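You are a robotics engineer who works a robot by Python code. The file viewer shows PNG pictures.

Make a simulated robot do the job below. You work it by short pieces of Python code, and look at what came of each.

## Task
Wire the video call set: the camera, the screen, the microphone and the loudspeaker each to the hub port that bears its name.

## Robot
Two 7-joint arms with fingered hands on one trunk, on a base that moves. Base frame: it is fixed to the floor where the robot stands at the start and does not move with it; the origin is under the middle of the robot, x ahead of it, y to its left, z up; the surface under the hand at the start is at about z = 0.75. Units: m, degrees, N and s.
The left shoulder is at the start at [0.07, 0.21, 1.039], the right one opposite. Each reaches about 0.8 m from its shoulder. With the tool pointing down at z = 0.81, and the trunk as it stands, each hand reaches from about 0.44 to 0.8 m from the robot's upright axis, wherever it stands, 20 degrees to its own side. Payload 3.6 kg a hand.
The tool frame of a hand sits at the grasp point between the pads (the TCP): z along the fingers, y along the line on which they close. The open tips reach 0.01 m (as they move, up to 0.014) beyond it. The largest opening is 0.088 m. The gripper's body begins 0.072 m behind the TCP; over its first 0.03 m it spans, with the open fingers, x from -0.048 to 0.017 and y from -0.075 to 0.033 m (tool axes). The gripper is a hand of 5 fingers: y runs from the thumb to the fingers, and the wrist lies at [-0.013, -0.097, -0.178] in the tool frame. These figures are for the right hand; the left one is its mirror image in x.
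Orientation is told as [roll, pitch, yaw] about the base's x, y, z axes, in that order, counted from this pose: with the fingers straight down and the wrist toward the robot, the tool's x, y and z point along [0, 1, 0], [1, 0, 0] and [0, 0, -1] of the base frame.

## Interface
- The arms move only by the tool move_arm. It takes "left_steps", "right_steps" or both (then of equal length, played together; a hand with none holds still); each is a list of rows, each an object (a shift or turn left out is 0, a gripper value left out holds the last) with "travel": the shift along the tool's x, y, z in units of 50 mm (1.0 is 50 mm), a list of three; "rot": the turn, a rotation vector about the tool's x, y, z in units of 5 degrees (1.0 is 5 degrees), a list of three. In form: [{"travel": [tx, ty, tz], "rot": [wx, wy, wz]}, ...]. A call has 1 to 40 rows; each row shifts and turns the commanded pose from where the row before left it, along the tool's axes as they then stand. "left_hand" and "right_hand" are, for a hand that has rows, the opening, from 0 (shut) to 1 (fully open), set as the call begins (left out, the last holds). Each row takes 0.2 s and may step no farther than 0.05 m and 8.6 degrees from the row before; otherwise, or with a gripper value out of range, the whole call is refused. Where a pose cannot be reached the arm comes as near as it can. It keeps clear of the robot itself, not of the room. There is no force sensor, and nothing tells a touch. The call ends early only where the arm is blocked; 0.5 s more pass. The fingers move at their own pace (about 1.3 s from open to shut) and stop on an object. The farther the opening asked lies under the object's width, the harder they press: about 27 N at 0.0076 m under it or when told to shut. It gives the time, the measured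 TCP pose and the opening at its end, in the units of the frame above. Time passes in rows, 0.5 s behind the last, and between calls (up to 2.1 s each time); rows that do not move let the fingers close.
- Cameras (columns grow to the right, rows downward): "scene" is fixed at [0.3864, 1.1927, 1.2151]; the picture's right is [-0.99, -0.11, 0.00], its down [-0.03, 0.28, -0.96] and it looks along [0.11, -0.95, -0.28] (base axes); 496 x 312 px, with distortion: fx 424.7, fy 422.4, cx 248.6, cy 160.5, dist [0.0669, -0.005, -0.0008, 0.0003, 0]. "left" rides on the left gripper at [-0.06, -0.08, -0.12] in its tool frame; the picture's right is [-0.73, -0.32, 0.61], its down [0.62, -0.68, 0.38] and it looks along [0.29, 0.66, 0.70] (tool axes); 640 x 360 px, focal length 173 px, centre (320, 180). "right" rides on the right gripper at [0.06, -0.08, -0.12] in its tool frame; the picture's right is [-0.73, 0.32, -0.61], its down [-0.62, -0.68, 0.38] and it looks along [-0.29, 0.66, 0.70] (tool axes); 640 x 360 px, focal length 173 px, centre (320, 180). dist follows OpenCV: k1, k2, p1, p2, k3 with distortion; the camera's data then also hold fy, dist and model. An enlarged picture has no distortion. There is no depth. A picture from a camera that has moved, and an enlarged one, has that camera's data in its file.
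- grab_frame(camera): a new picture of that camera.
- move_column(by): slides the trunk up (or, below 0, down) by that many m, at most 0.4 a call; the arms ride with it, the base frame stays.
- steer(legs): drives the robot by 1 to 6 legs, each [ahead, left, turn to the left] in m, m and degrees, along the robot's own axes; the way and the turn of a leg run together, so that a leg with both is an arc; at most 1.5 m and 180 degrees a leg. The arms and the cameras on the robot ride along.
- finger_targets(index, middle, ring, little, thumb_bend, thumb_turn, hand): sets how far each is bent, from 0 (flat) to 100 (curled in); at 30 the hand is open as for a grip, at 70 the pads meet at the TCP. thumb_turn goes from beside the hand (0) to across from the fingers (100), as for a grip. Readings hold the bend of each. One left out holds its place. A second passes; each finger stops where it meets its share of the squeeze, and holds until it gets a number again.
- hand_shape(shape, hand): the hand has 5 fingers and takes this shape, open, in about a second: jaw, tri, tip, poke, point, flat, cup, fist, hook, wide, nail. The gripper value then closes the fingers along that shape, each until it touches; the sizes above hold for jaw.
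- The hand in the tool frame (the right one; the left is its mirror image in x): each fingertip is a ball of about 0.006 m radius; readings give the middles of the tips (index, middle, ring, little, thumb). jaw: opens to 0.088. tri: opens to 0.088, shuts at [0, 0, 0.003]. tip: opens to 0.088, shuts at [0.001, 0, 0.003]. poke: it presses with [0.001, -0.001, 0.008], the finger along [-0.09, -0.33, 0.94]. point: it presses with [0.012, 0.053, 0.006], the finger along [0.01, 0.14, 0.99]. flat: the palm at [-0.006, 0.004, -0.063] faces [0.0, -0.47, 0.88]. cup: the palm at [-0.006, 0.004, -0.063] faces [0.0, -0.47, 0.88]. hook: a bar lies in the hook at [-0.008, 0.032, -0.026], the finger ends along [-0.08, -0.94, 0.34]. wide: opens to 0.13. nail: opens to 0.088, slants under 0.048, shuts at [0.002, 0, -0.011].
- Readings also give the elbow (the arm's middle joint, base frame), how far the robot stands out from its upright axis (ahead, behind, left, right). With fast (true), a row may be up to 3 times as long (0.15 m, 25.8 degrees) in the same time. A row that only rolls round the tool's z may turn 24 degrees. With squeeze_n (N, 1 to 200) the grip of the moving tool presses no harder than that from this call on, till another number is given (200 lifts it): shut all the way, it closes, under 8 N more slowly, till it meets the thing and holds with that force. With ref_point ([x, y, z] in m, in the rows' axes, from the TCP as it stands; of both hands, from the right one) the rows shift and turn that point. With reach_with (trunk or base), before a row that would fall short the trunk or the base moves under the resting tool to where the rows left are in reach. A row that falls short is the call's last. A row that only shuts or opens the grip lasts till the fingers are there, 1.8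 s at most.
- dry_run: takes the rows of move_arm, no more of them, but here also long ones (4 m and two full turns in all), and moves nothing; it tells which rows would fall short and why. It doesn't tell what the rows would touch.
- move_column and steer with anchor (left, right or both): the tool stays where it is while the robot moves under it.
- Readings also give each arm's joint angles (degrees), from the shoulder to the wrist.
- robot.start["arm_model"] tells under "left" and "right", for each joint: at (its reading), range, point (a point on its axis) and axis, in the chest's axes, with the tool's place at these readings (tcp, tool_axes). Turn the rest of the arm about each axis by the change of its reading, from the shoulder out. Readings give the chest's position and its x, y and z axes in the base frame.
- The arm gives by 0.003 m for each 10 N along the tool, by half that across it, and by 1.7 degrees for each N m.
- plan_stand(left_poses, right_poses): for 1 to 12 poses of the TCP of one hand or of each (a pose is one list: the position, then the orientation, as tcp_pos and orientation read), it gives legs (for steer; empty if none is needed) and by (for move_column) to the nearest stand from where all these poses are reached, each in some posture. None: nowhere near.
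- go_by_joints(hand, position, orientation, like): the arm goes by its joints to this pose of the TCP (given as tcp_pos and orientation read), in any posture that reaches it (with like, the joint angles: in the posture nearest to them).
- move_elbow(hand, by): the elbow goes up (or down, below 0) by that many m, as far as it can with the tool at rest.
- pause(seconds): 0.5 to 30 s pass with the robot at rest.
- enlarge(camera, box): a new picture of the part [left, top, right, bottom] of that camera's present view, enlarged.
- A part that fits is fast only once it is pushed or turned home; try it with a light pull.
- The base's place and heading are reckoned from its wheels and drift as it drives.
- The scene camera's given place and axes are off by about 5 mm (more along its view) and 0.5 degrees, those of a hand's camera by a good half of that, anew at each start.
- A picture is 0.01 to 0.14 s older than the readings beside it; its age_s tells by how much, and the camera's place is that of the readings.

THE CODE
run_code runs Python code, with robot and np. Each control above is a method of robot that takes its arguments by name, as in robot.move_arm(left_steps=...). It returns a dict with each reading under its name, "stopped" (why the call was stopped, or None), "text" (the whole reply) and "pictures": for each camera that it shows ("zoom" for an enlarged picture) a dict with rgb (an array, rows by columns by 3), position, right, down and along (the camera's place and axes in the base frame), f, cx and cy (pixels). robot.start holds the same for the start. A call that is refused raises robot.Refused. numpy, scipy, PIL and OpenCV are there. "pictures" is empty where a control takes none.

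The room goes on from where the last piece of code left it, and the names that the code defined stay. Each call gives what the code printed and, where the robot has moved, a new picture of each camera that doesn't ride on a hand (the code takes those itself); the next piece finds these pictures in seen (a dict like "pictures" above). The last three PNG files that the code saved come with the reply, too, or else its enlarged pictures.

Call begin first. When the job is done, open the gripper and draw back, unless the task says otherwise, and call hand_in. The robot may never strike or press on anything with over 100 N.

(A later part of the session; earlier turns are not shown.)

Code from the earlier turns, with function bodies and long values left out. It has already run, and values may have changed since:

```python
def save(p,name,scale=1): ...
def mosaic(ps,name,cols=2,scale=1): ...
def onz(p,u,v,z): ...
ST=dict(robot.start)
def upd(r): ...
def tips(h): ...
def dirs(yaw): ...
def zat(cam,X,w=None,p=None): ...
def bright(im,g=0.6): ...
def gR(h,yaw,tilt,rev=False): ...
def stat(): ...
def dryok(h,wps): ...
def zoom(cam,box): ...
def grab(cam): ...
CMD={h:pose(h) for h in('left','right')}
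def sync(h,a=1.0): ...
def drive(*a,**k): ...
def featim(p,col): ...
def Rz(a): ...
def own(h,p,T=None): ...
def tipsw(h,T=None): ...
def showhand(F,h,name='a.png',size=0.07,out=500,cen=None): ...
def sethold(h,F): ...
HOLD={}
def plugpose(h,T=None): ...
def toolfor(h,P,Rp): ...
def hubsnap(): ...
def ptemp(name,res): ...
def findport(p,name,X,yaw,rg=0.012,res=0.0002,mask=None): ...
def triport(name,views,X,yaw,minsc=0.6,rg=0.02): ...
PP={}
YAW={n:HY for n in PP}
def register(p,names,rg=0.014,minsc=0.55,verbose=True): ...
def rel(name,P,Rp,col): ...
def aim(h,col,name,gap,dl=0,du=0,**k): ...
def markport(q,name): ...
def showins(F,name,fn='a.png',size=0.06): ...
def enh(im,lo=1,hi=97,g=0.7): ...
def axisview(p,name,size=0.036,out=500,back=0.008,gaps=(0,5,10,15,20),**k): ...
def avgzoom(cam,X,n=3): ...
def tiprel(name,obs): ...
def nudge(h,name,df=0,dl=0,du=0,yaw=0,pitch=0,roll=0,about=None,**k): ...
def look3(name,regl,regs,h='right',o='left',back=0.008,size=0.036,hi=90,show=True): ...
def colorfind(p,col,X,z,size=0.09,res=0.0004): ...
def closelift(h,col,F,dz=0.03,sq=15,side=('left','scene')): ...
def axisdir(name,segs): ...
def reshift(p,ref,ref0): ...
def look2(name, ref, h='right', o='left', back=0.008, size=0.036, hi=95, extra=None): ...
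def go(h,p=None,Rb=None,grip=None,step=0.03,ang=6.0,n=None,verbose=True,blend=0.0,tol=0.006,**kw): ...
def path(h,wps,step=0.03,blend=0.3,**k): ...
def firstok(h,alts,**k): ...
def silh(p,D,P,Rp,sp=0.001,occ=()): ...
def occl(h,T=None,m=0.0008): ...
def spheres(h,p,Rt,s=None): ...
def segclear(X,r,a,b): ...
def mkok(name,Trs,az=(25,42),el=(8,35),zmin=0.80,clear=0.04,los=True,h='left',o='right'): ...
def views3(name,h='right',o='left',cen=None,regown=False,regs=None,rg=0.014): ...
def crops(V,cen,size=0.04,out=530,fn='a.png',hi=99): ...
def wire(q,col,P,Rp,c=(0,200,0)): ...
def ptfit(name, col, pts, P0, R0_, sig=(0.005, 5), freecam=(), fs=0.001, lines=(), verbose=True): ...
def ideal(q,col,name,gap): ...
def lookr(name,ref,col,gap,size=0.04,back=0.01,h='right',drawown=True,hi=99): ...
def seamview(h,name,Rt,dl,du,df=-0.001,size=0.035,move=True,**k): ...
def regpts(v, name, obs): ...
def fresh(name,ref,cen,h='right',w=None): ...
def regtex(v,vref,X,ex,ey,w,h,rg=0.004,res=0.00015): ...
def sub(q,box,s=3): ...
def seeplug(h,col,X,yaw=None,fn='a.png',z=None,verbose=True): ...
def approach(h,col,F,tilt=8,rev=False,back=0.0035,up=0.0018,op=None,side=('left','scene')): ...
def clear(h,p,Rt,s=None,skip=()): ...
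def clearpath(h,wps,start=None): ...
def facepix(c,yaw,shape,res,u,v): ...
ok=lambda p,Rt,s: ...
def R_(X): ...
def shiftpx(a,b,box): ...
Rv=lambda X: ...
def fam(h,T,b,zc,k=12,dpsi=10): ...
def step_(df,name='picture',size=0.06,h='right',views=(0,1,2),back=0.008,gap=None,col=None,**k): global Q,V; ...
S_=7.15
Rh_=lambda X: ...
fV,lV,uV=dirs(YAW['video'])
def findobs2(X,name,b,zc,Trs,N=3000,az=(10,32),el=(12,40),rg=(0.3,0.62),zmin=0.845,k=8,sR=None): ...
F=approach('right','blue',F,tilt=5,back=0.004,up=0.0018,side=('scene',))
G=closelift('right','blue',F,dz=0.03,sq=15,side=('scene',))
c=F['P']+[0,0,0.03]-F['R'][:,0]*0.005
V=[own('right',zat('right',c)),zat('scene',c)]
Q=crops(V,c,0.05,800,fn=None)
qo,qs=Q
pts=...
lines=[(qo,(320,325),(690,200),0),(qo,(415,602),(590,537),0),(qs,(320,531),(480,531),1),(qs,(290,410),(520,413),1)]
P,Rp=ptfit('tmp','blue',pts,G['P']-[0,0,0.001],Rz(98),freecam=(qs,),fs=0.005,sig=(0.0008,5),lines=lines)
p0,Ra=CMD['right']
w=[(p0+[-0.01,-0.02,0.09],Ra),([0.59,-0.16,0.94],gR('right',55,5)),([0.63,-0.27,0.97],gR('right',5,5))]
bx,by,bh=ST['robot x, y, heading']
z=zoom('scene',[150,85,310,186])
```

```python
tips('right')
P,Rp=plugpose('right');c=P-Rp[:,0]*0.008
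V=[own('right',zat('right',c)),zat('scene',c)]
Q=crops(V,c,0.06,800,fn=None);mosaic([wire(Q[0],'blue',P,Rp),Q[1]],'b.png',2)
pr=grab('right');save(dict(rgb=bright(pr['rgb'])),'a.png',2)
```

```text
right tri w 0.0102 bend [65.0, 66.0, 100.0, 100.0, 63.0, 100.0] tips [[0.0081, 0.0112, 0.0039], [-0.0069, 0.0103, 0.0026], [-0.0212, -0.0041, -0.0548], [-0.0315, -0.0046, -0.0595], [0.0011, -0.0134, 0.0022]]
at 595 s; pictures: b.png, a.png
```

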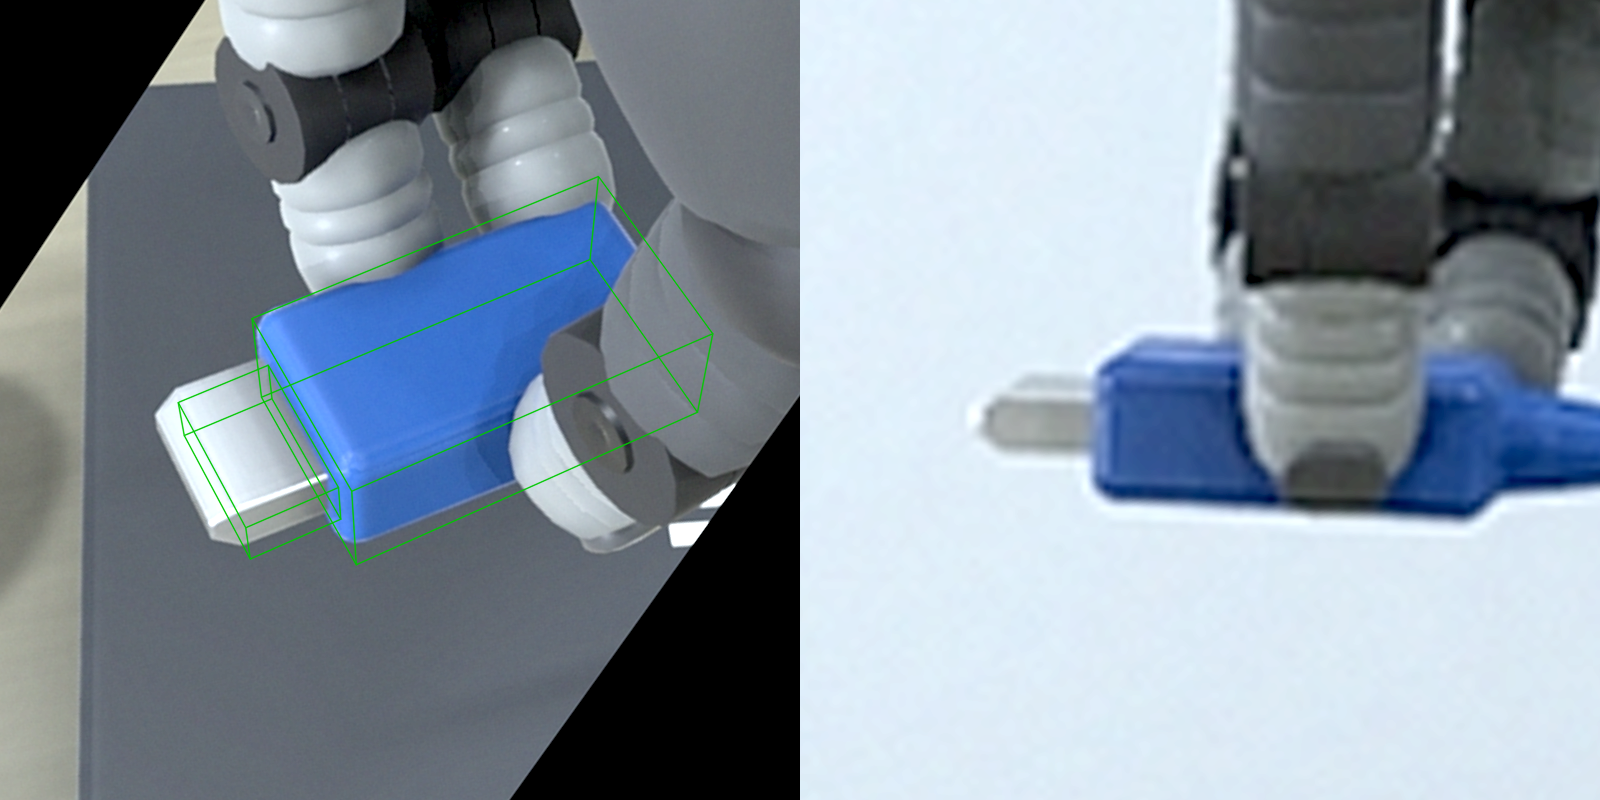

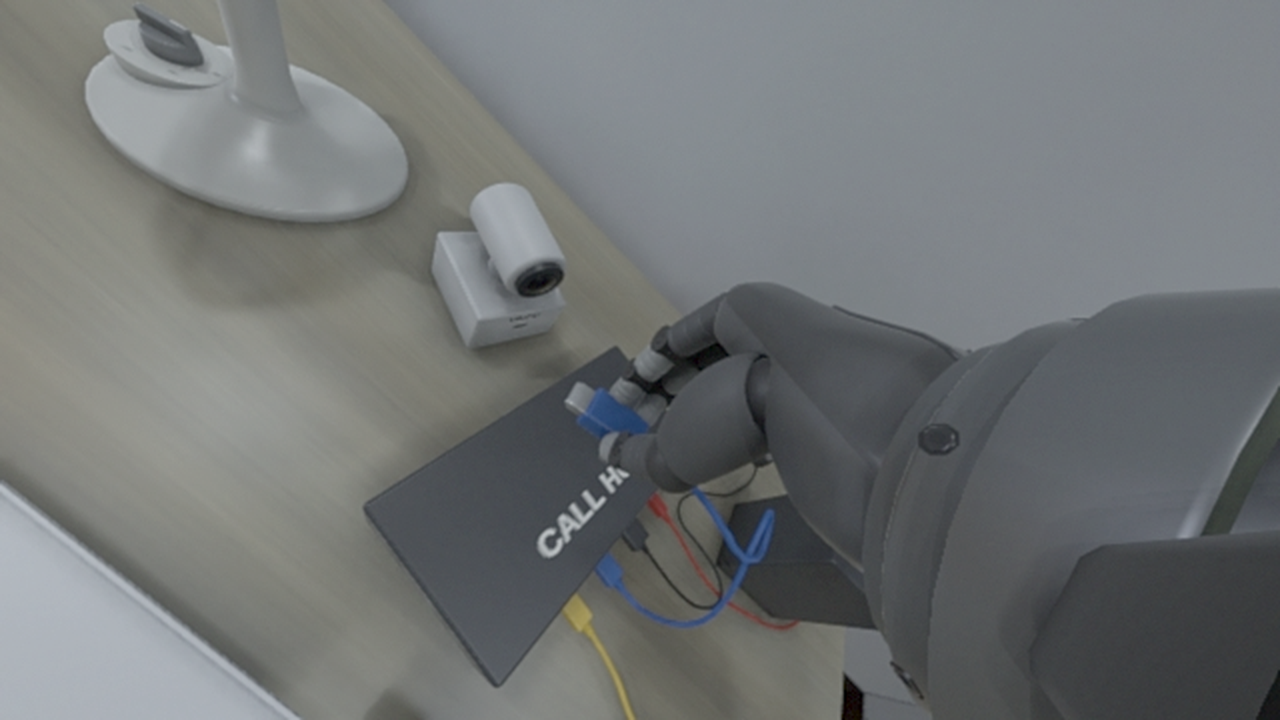

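```python
r=upd(robot.move_column(by=-0.06,anchor='right'));print(r['stopped']);sync('left');sync('right');stat()
drive(0.27,-0.05,22,anchor='right');stat()
P1,R1=toolfor('right',PP['video']-fV*0.034+uV*0.07,Rz(YAW['video']));P2,R2=toolfor('right',PP['video']-fV*0.022,Rz(YAW['video']));P3,_=toolfor('right',PP['video']+fV*0.006,Rz(YAW['video']))
w=[(P1+[0,0,0.06]-fV*0.02,R1),(P1,R1),(P2,R2),(P3,R2)]
print(dryok('right',w));clearpath('right',w)
```

```text
None
left [0.5273, 0.517, 0.9412] [0.1, -10.2, 27.2] q [69.8, 80.4, -71.3, 125.0, 47.5, -61.9, 59.0] elb [0.1262, 0.5516, 1.0969] w 0.0246
right [0.7615, -0.3887, 0.9698] [4.9, 0.2, -85.1] q [-3.2, 116.3, -15.2, 100.5, 77.8, -80.9, 121.8] elb [0.4628, -0.387, 1.242] w 0.0102
base [0.1776, 0.0248, 21.9] chest [0.1826, 0.0252, 1.1156] t 596.1
base [0.2747, -0.0458, 22.2] stop None
left [0.6181, 0.4425, 0.9402] [0.0, -10.2, 27.3] q [69.9, 80.5, -71.2, 125.1, 47.7, -62.1, 58.9] elb [0.2135, 0.4748, 1.0957] w 0.0246
right [0.7607, -0.3882, 0.9705] [4.9, 0.2, -85.0] q [6.3, 126.9, -22.7, 127.3, 82.7, -81.2, 140.9] elb [0.5166, -0.448, 1.2891] w 0.0102
base [0.2746, -0.0457, 22.2] chest [0.2742, -0.0478, 1.1132] t 599.9
every row is in reach
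[ 0.789 -0.483  0.919] {}
[ 0.807 -0.493  0.859] {'camhead': (45, 2), 'hub': (36, 1)}
[ 0.818 -0.498  0.789] {'hub': (-1, 10), 'camhead': (33, 7), 'cambase': (31, 2)}
[ 0.843 -0.511  0.789] {'hub': (-1, 10), 'cambase': (3, 2), 'camhead': (5, 7)}
at 600 s; pictures: scene
```

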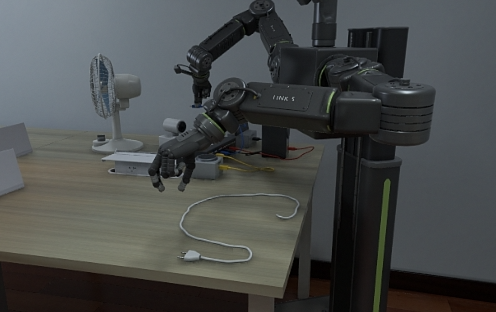

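```python
wl=[([0.80,0.17,0.97],[-22,5,22]),([0.898,-0.084,0.91],[-47,15,17])]
clearpath('left',wl)
firstok('left',[wl,[([0.80,0.17,0.97],[-22,5,22]),([0.887,-0.055,0.90],[-49,17,16])]])
path('right',[(P1+[0,0,0.06]-fV*0.02,R1),(P1-fV*0.006,R1)],step=0.012);upd(robot.pause(seconds=0.5));stat()
cen=PP['video']+uV*0.03-fV*0.025
V=[own('right',zat('right',cen,w=160)),zat('left',cen),zat('scene',cen)]
for v in V: r=findport(v,'video',PP['video'],YAW['video'],0.02);print(np.round(Rz(YAW['video']).T@(r[2]-PP['video'])*1000,1),round(r[1],2))
Q=crops(V,cen,0.16,530,fn=None,hi=99);mosaic([markport(q,'video') for q in Q],'a.png',3)
pl=grab('left');save(dict(rgb=bright(pl['rgb'])),'b.png',2)
```

```text
[0.8  0.17 0.97] {}
[ 0.898 -0.084  0.91 ] {}
left at [0.7996 0.1699 0.9712] err [-0.4 -0.1  1.2] [-0.3  0.2 -0.1] w 0.0246 q [ 85  30 -79  98  64 -69  78] stop None
left at [ 0.8968 -0.0838  0.9074] err [-1.2  0.2 -2.6] [ 0.2 -0.   0.1] w 0.0246 q [ 78 -10 -84  55  68 -43  85] stop None
right at [ 0.7895 -0.4839  0.9196] err [ 0.1 -0.6  0.5] [ 0.  -0.2  0. ] w 0.0104 q [-20 133 -26 101 104 -70 150] stop None
right at [ 0.8012 -0.4909  0.8593] err [-0.6 -1.1  0.2] [-0.2 -0.2  0. ] w 0.0104 q [-32 127 -20  95 100 -66 153] stop None
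left [0.8968, -0.0838, 0.907] [-46.8, 14.8, 17.2] q [77.7, -9.7, -84.0, 55.8, 67.8, -43.1, 85.1] elb [0.5553, 0.2083, 1.0527] w 0.0246
right [0.8027, -0.4898, 0.8586] [5.5, -0.3, -119.5] q [-32.0, 126.9, -19.6, 95.2, 99.7, -66.5, 153.5] elb [0.6169, -0.4047, 1.2481] w 0.0104
base [0.2746, -0.0458, 22.2] chest [0.276, -0.0501, 1.1133] t 610.9
[  0.  -15.7   8.3] 0.6
[-0.  -5.4 -2.2] 0.93
[ 0.  -0.8 -1.8] 0.93
at 611 s; pictures: scene, a.png, b.png
```

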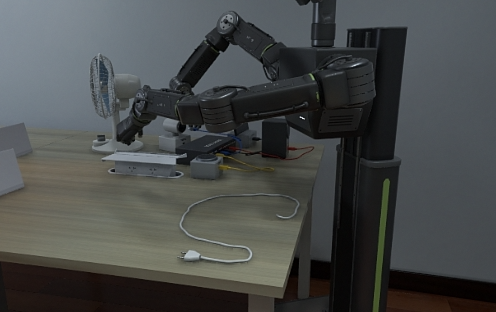

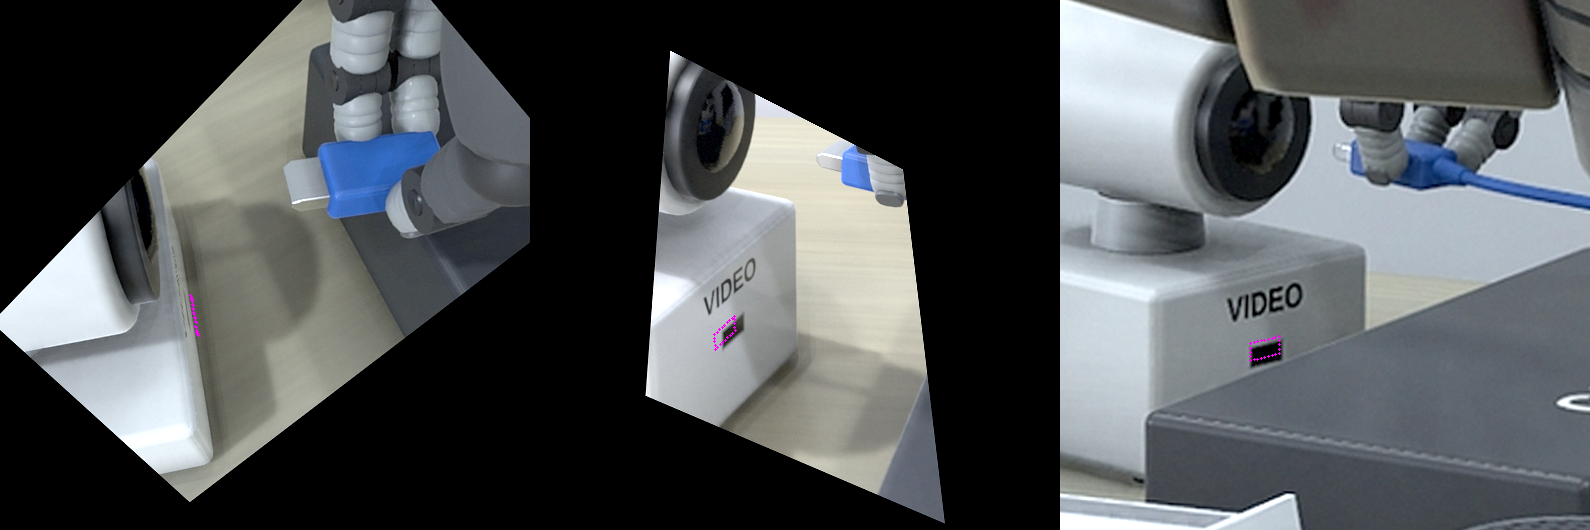

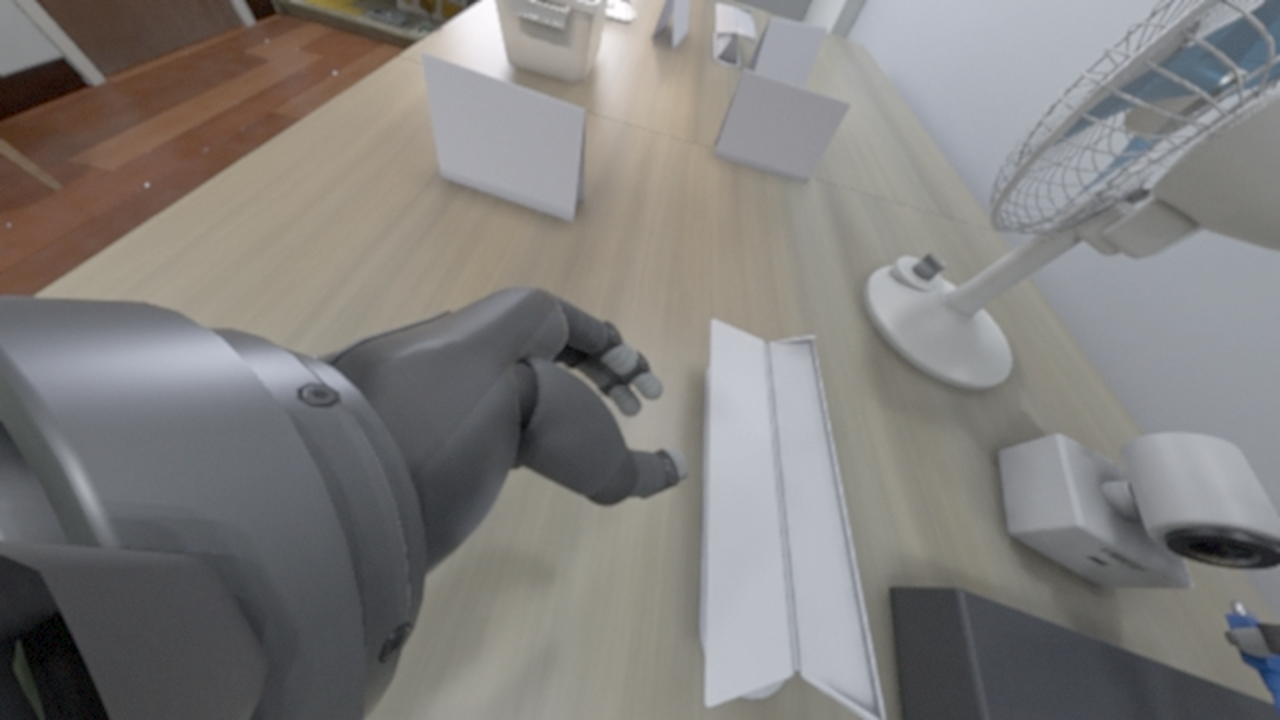

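```python
REF=[register(V[1],['video']),register(V[2],['video'])]
vo=own('right',zat('right',PP['video']))
P,Rp=plugpose('right');c=P-Rp[:,0]*0.008
V2=fresh('video',REF,c)
Q=crops([vo],PP['video'],0.05,800,fn=None)+crops(V2,c,0.06,800,fn=None);mosaic(Q,'a.png',2)
```

```text
left shift [ 2.6  0.3 -0.4] spread [0. 0. 0.] [0.93]
scene shift [ 0.6 -0.2  1.5] spread [0. 0. 0.] [0.93]
at 611 s; pictures: a.png
```

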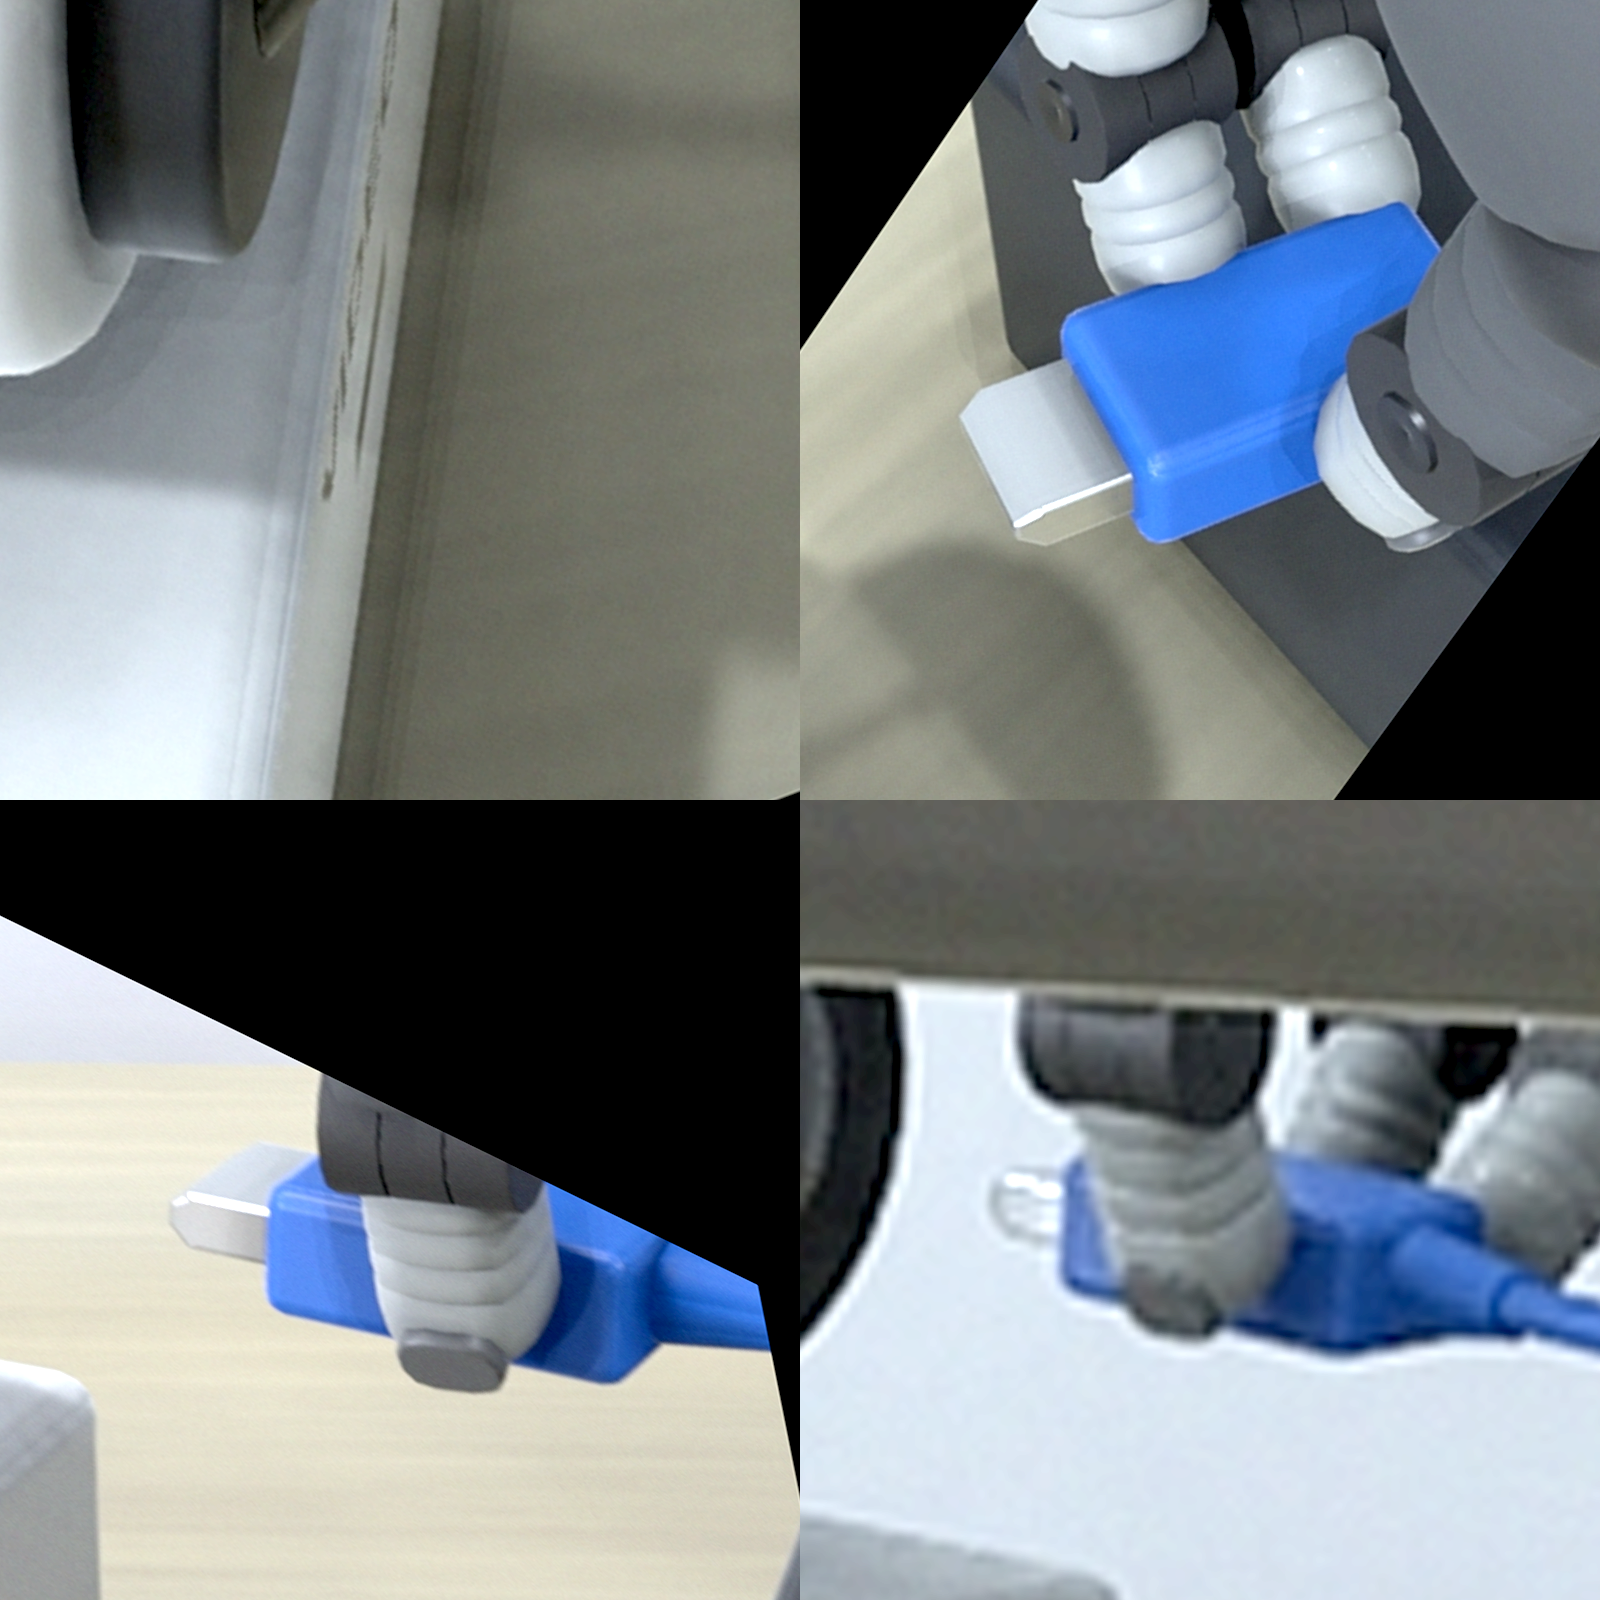

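```python
qp,qo,ql,qs=Q
p_before=vo['position'].copy();regpts(vo,'video',[(qp,369,366,(0,0))]);sh_o=vo['position']-p_before
qo['position']=qo['position']+sh_o
pts=[(qo,332,474,(0,6,2.25)),(qo,333,509,(0,6,-2.25)),(qo,263,358,(0,-6,2.25)),(qo,243,512,(S_,6,2.25)),(qo,246,545,(S_,6,-2.25)),(qo,179,390,(S_,-6,2.25)),
(ql,269,411,(0,6,2.25)),(ql,267,463,(0,6,-2.25)),(ql,189,396,(S_,6,2.25)),(ql,188,447,(S_,6,-2.25)),(ql,257,345,(S_,-6,2.25)),(ql,615,582,(-29.2,8.1,-5.0),0.6),
(qs,540,552,(-29.2,8.1,-5.0),0.3),(qs,266,490,(-0.3,8.1,-5.0),0.3)]
lines=[(qo,(280,309),(590,203),0),(qo,(375,541),(515,484),0),(ql,(280,511),(600,581),0),(ql,(625,580),(660,547),1)]
P,Rp=ptfit('video','blue',pts,P,Rp,lines=lines,freecam=(qo,qs),fs=0.001)
rel('video',*plugpose('right'),'blue')
```

```text
shift [-1.12  2.52 -0.82] [0. 0. 0.]
res mm [0.13 0.11 0.37 0.3  0.14 0.02 0.21 0.33 0.34 0.23 0.21 0.27 0.01 0.14] lines [ 2.5 -0.9 -0.1 -0.7] sd rpy [0.9 0.4 0.4] cam [ 1.7 -0.5 -0.4  1.1  0.3 -0. ]
video tip(f,l,u) mm [-31.67   0.21  68.15] face [-40.67   0.5   68.02] ypr [-1.8 -0.8  3.3]
video tip(f,l,u) mm [-30.99  -0.37  70.08] face [-39.99  -0.37  70.07] ypr [ 0.  -0.1 -0. ]
at 611 s; pictures: none, as the robot has not moved
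```

```python
tip=P+Rp@[0.009,0,0]
nudge('right','video',df=19.5,dl=-0.2,du=-28,yaw=1.8,roll=-2.5,pitch=0.3,about=tip,step=0.008)
nudge('right','video',df=2,du=-25,step=0.005)
upd(robot.pause(seconds=0.5));tips('right')
cen=PP['video']-fV*0.04+uV*0.02
V=fresh('video',REF,cen)
Q=crops(V[1:],cen,0.14,800,fn=None);mosaic(Q,'a.png',2)
pr=grab('right');save(dict(rgb=bright(pr['rgb'])),'b.png',2)
```

```text
right at [ 0.8187 -0.4983  0.8314] err [ 0.   1.6 -0.1] [ 0.1 -0.2 -0.2] w 0.0104 q [-43 126 -13  88  98 -66 152] stop None
right at [ 0.821  -0.4996  0.8045] err [ 0.6  1.2 -2. ] [-0.1  0.  -0.2] w 0.0105 q [-50 125  -9  86  98 -64 153] stop None
right tri w 0.0105 bend [65.0, 66.0, 100.0, 100.0, 63.0, 100.0] tips [[0.0074, 0.0107, 0.0034], [-0.0076, 0.0106, 0.0024], [-0.0212, -0.0041, -0.0548], [-0.0315, -0.0046, -0.0595], [0.0009, -0.0137, 0.0022]]
at 617 s; pictures: scene, a.png, b.png
```

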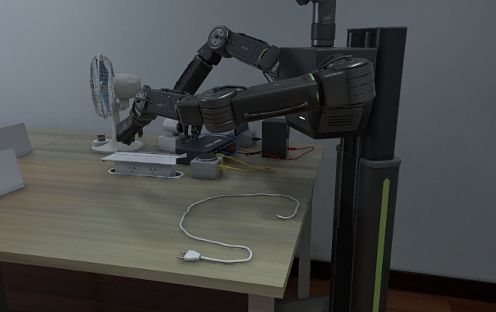

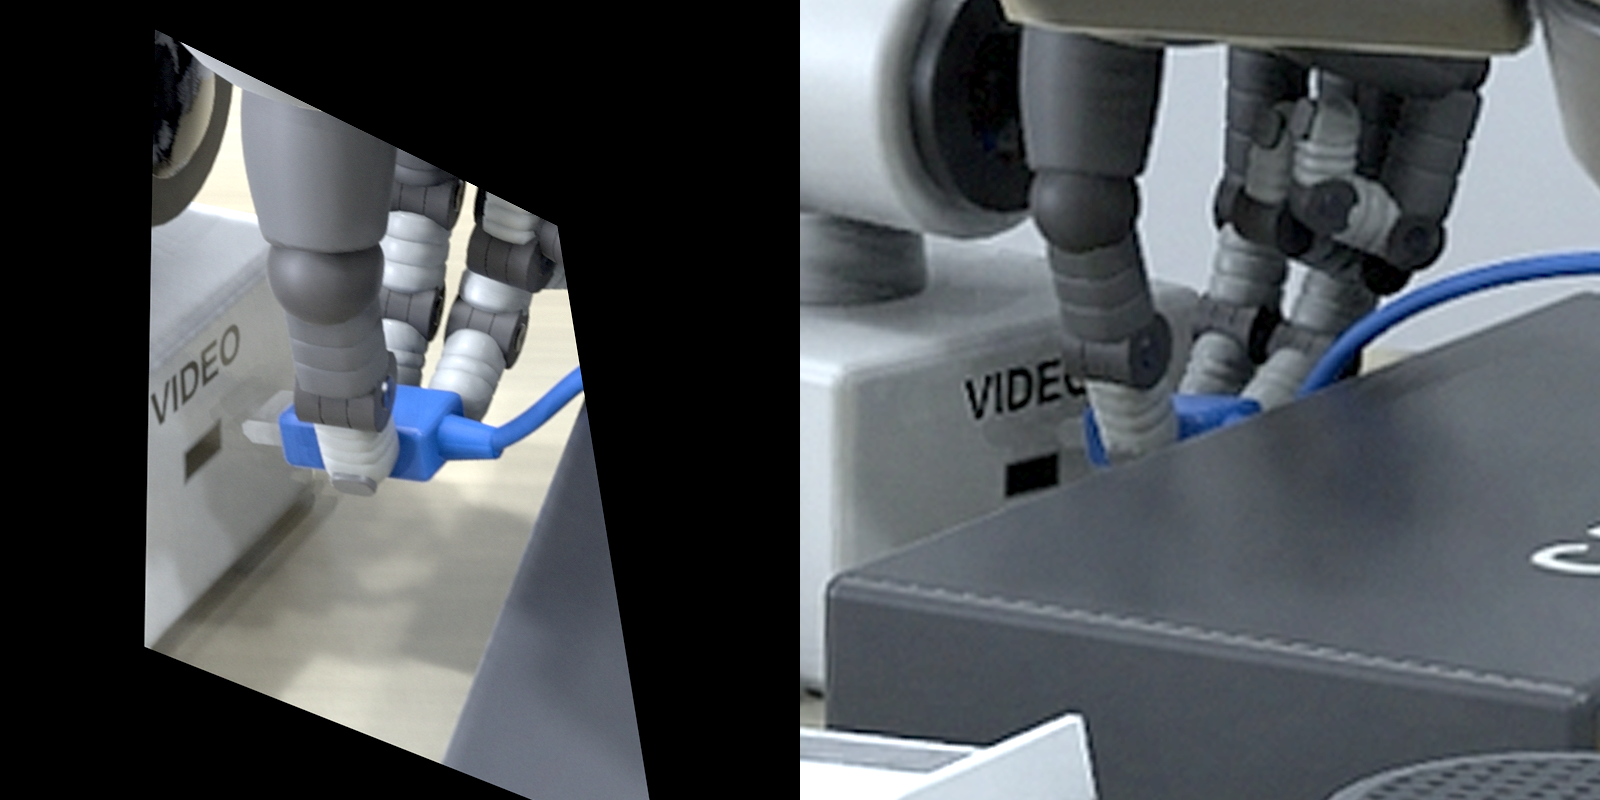

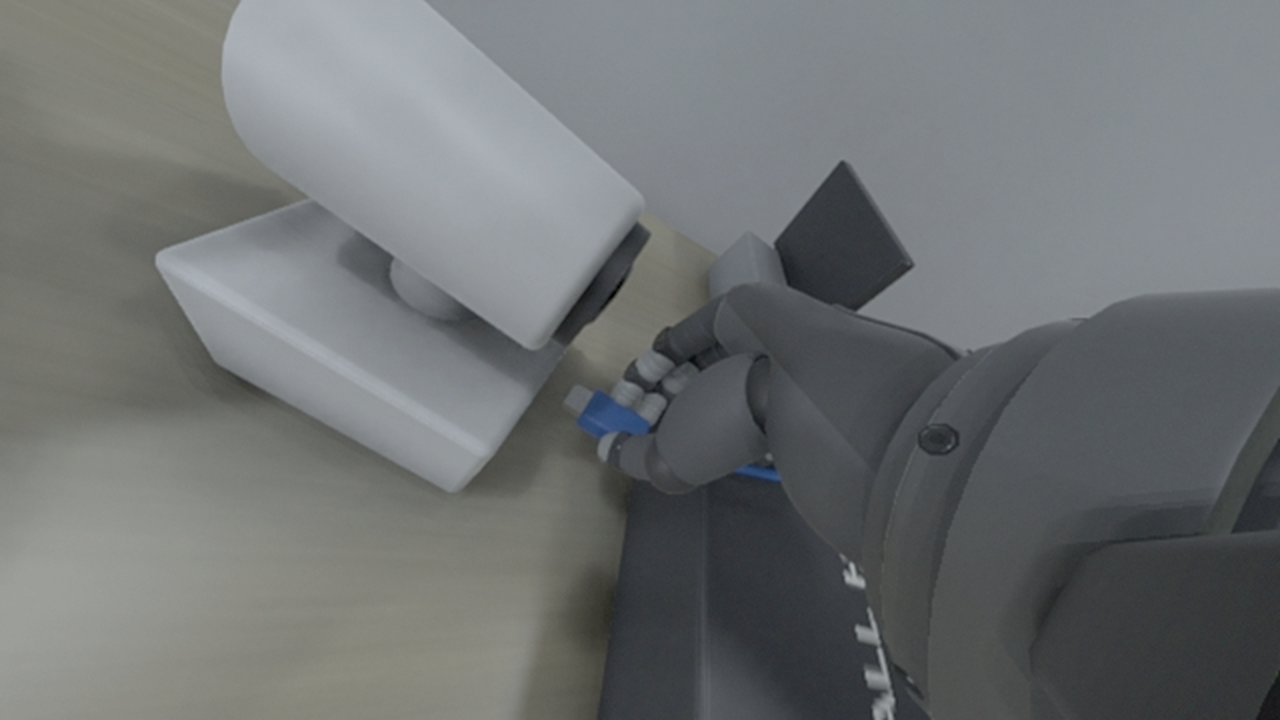

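```python
cen=PP['video']-fV*0.014+uV*0.009
V=fresh('video',REF,cen);V[0]['position']=V[0]['position']+sh_o
Q=crops(V,cen,0.06,800,fn=None);mosaic(Q,'a.png',2)
```

```text
at 617 s; pictures: a.png
```

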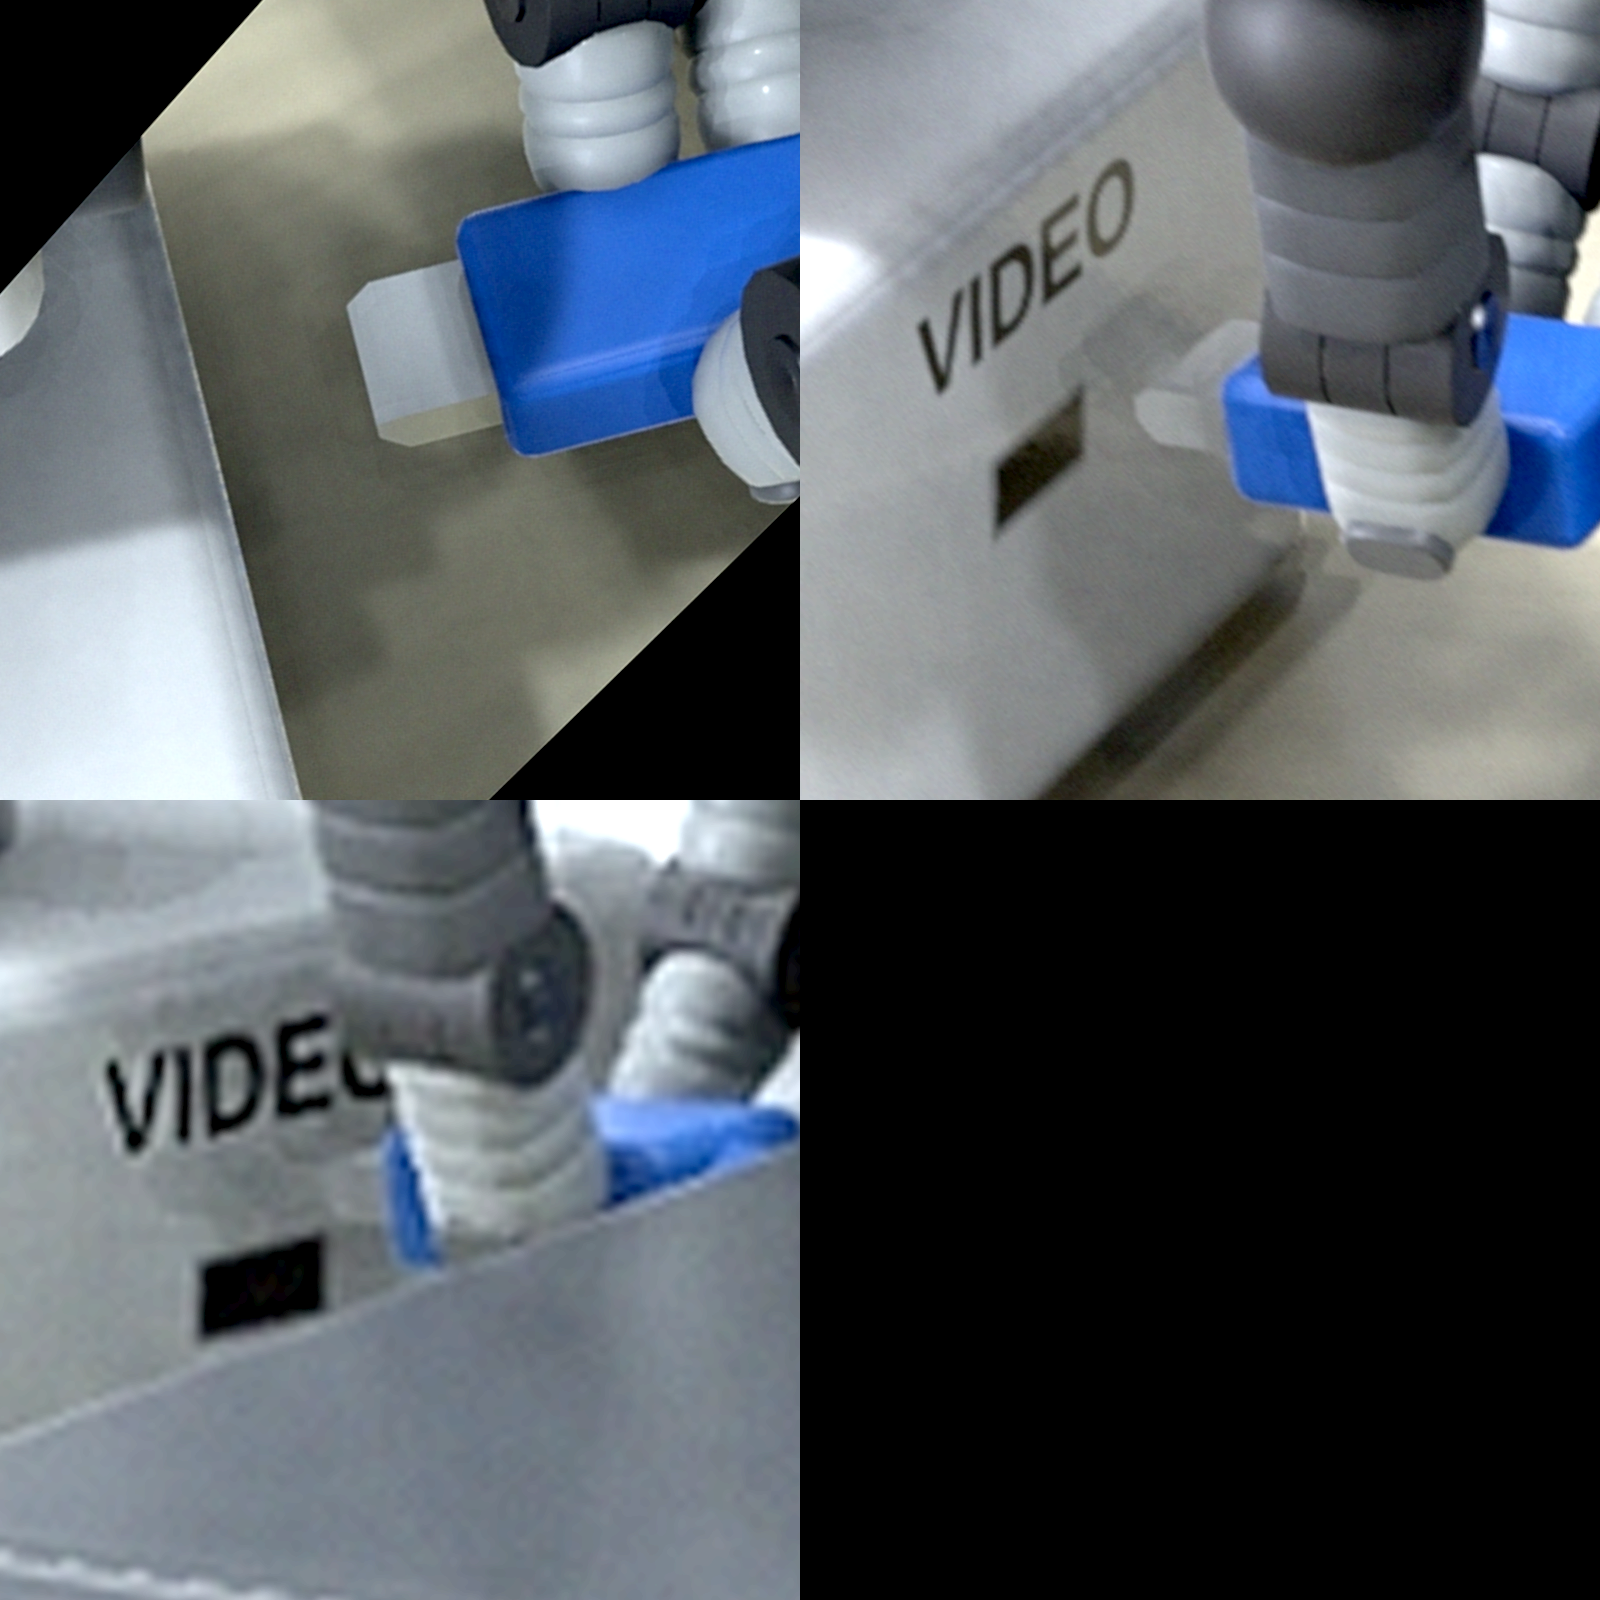

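```python
qo,ql,qs=Q
Rv=lambda X:np.round(Rz(YAW['video']).T@(X-PP['video'])*1000,2)
regpts(V[1],'video',[(ql,198,460,(6.5,2.7)),(ql,195,535,(6.5,-2.7)),(ql,284,385,(-6.5,2.7)),(ql,283,452,(-6.5,-2.7))])
regpts(V[2],'video',[(qs,200,468,(6.5,2.7)),(qs,200,540,(6.5,-2.7)),(qs,326,438,(-6.5,2.7)),(qs,325,508,(-6.5,-2.7))])
REF=V[1:]
zv=PP['video'][2]
e1,e2=Rv(onz(qo,160,225,zv+0.0235)),Rv(onz(qo,301,795,zv+0.0235));print('face edge',e1,e2)
qo['position']=qo['position']-fV*(e1[0]+e2[0])/2000
pts=[(qo,497,396,(0,6,2.25)),(qo,503,424,(0,6,-2.25)),(qo,461,260,(0,-6,2.25)),(qo,408,418,(S_,6,2.25)),(qo,412,447,(S_,6,-2.25)),(qo,369,283,(S_,-6,2.25)),
(ql,425,398,(0,6,2.25)),(ql,427,452,(0,6,-2.25)),(ql,352,392,(S_,6,2.25)),(ql,357,443,(S_,6,-2.25)),(ql,420,322,(S_,-6,2.25)),(ql,775,547,(-29.2,8.1,-5.0),0.6),
(qs,403,463,(-0.3,8.1,-5.0),0.4),(qs,387,338,(-0.3,8.1,4.8),0.4)]
lines=[(qo,(480,211),(795,135),0),(qo,(540,456),(690,417),0),(ql,(455,500),(765,547),0)]
P,Rp=ptfit('video','blue',pts,PP['video']-fV*0.019+uV*0.013,Rz(YAW['video']),lines=lines,freecam=(qo,),fs=0.0008)
mosaic([markport(wire(q,'blue',P,Rp),'video') for q in Q],'a.png',2)
```

```text
shift [ 0.18  0.09 -0.16] [0.56 0.53 0.89]
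shift [-0.03 -0.05  0.18] [0.61 0.21 0.2 ]
face edge [ 1.02 -9.38 23.5 ] [ 1.02 35.1  23.5 ]
res mm [0.22 0.13 0.13 0.41 0.11 0.16 0.2  0.62 0.6  0.29 0.6  0.29 0.5  0.39] lines [ 2.4 -0.4 -0.3] sd rpy [0.9 0.5 0.4] cam [ 2.3  0.3 -1.2]
video tip(f,l,u) mm [-10.97  -0.45   9.8 ] face [-19.86   0.01  11.1 ] ypr [-2.9  8.3 -1.1]
at 617 s; pictures: a.png
```

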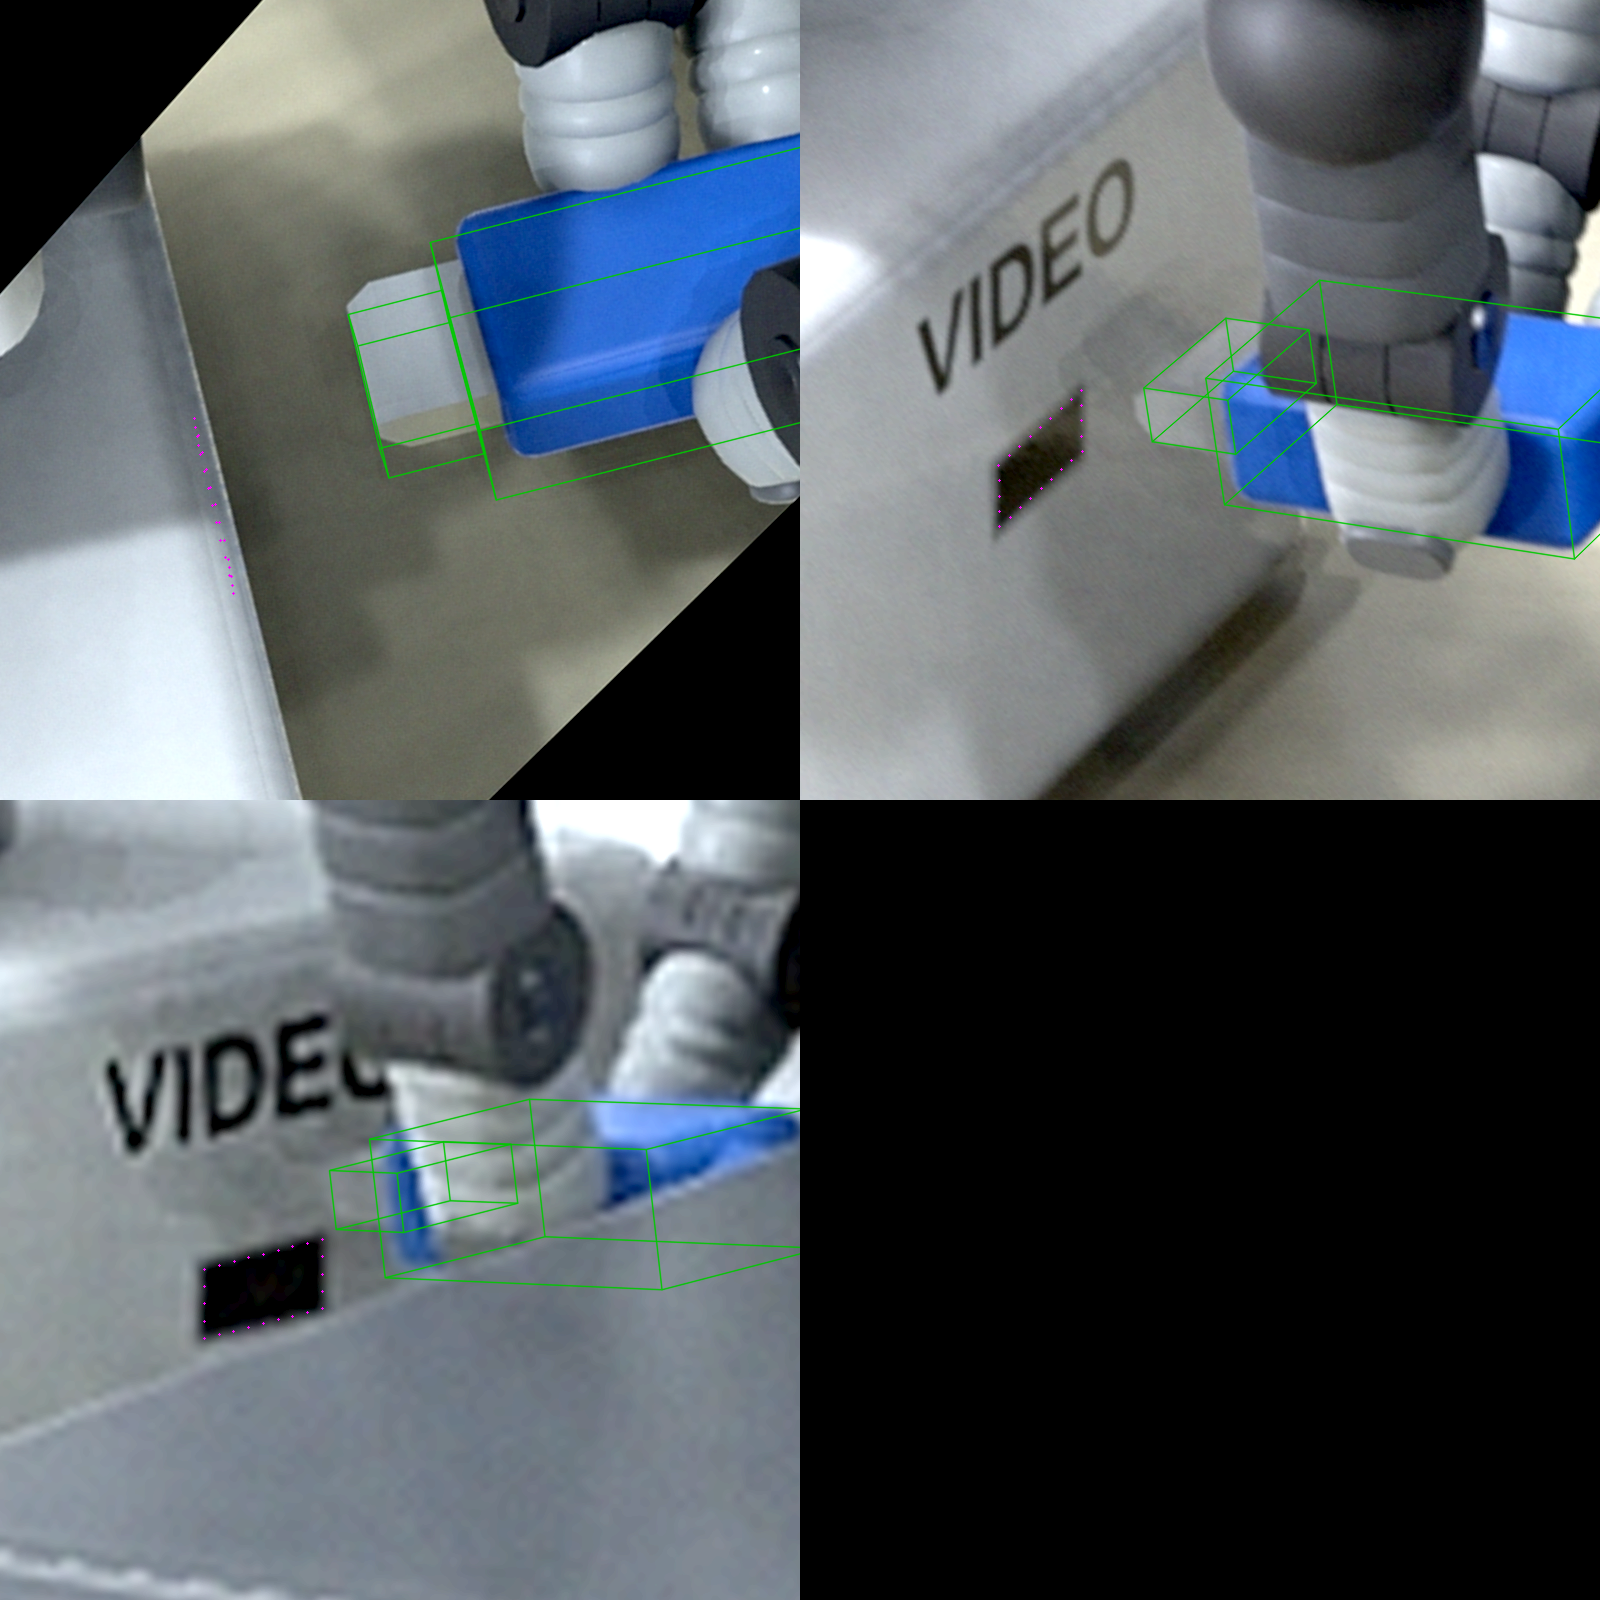

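```python
tip=P+Rp@[0.009,0,0]
nudge('right','video',df=6,du=-7.5,dl=-0.5,pitch=-4,yaw=2.0,about=tip,n=6)
upd(robot.pause(seconds=0.5));tips('right')
cen=PP['video']-fV*0.014+uV*0.004
V=fresh('video',REF,cen);V[0]['position']=V[0]['position']+sh_o
Q=crops(V,cen,0.06,800,fn=None)
qw=crops([fresh('video',REF,PP['video']-fV*0.04+uV*0.02)[2]],PP['video']-fV*0.04+uV*0.02,0.14,800,fn=None)[0]
mosaic(Q+[qw],'a.png',2)
```

```text
right at [ 0.8238 -0.5047  0.7962] err [-0.5 -0.2 -0.8] [-0.   0.2 -0.1] w 0.0119 q [-51 126 -11  88  94 -60 158] stop None
right tri w 0.0119 bend [66.0, 67.0, 100.0, 100.0, 62.0, 100.0] tips [[0.0065, 0.0095, 0.0032], [-0.007, 0.0101, 0.0036], [-0.0212, -0.0041, -0.0548], [-0.0315, -0.0046, -0.0595], [-0.0004, -0.0139, 0.0017]]
at 619 s; pictures: scene, a.png
```

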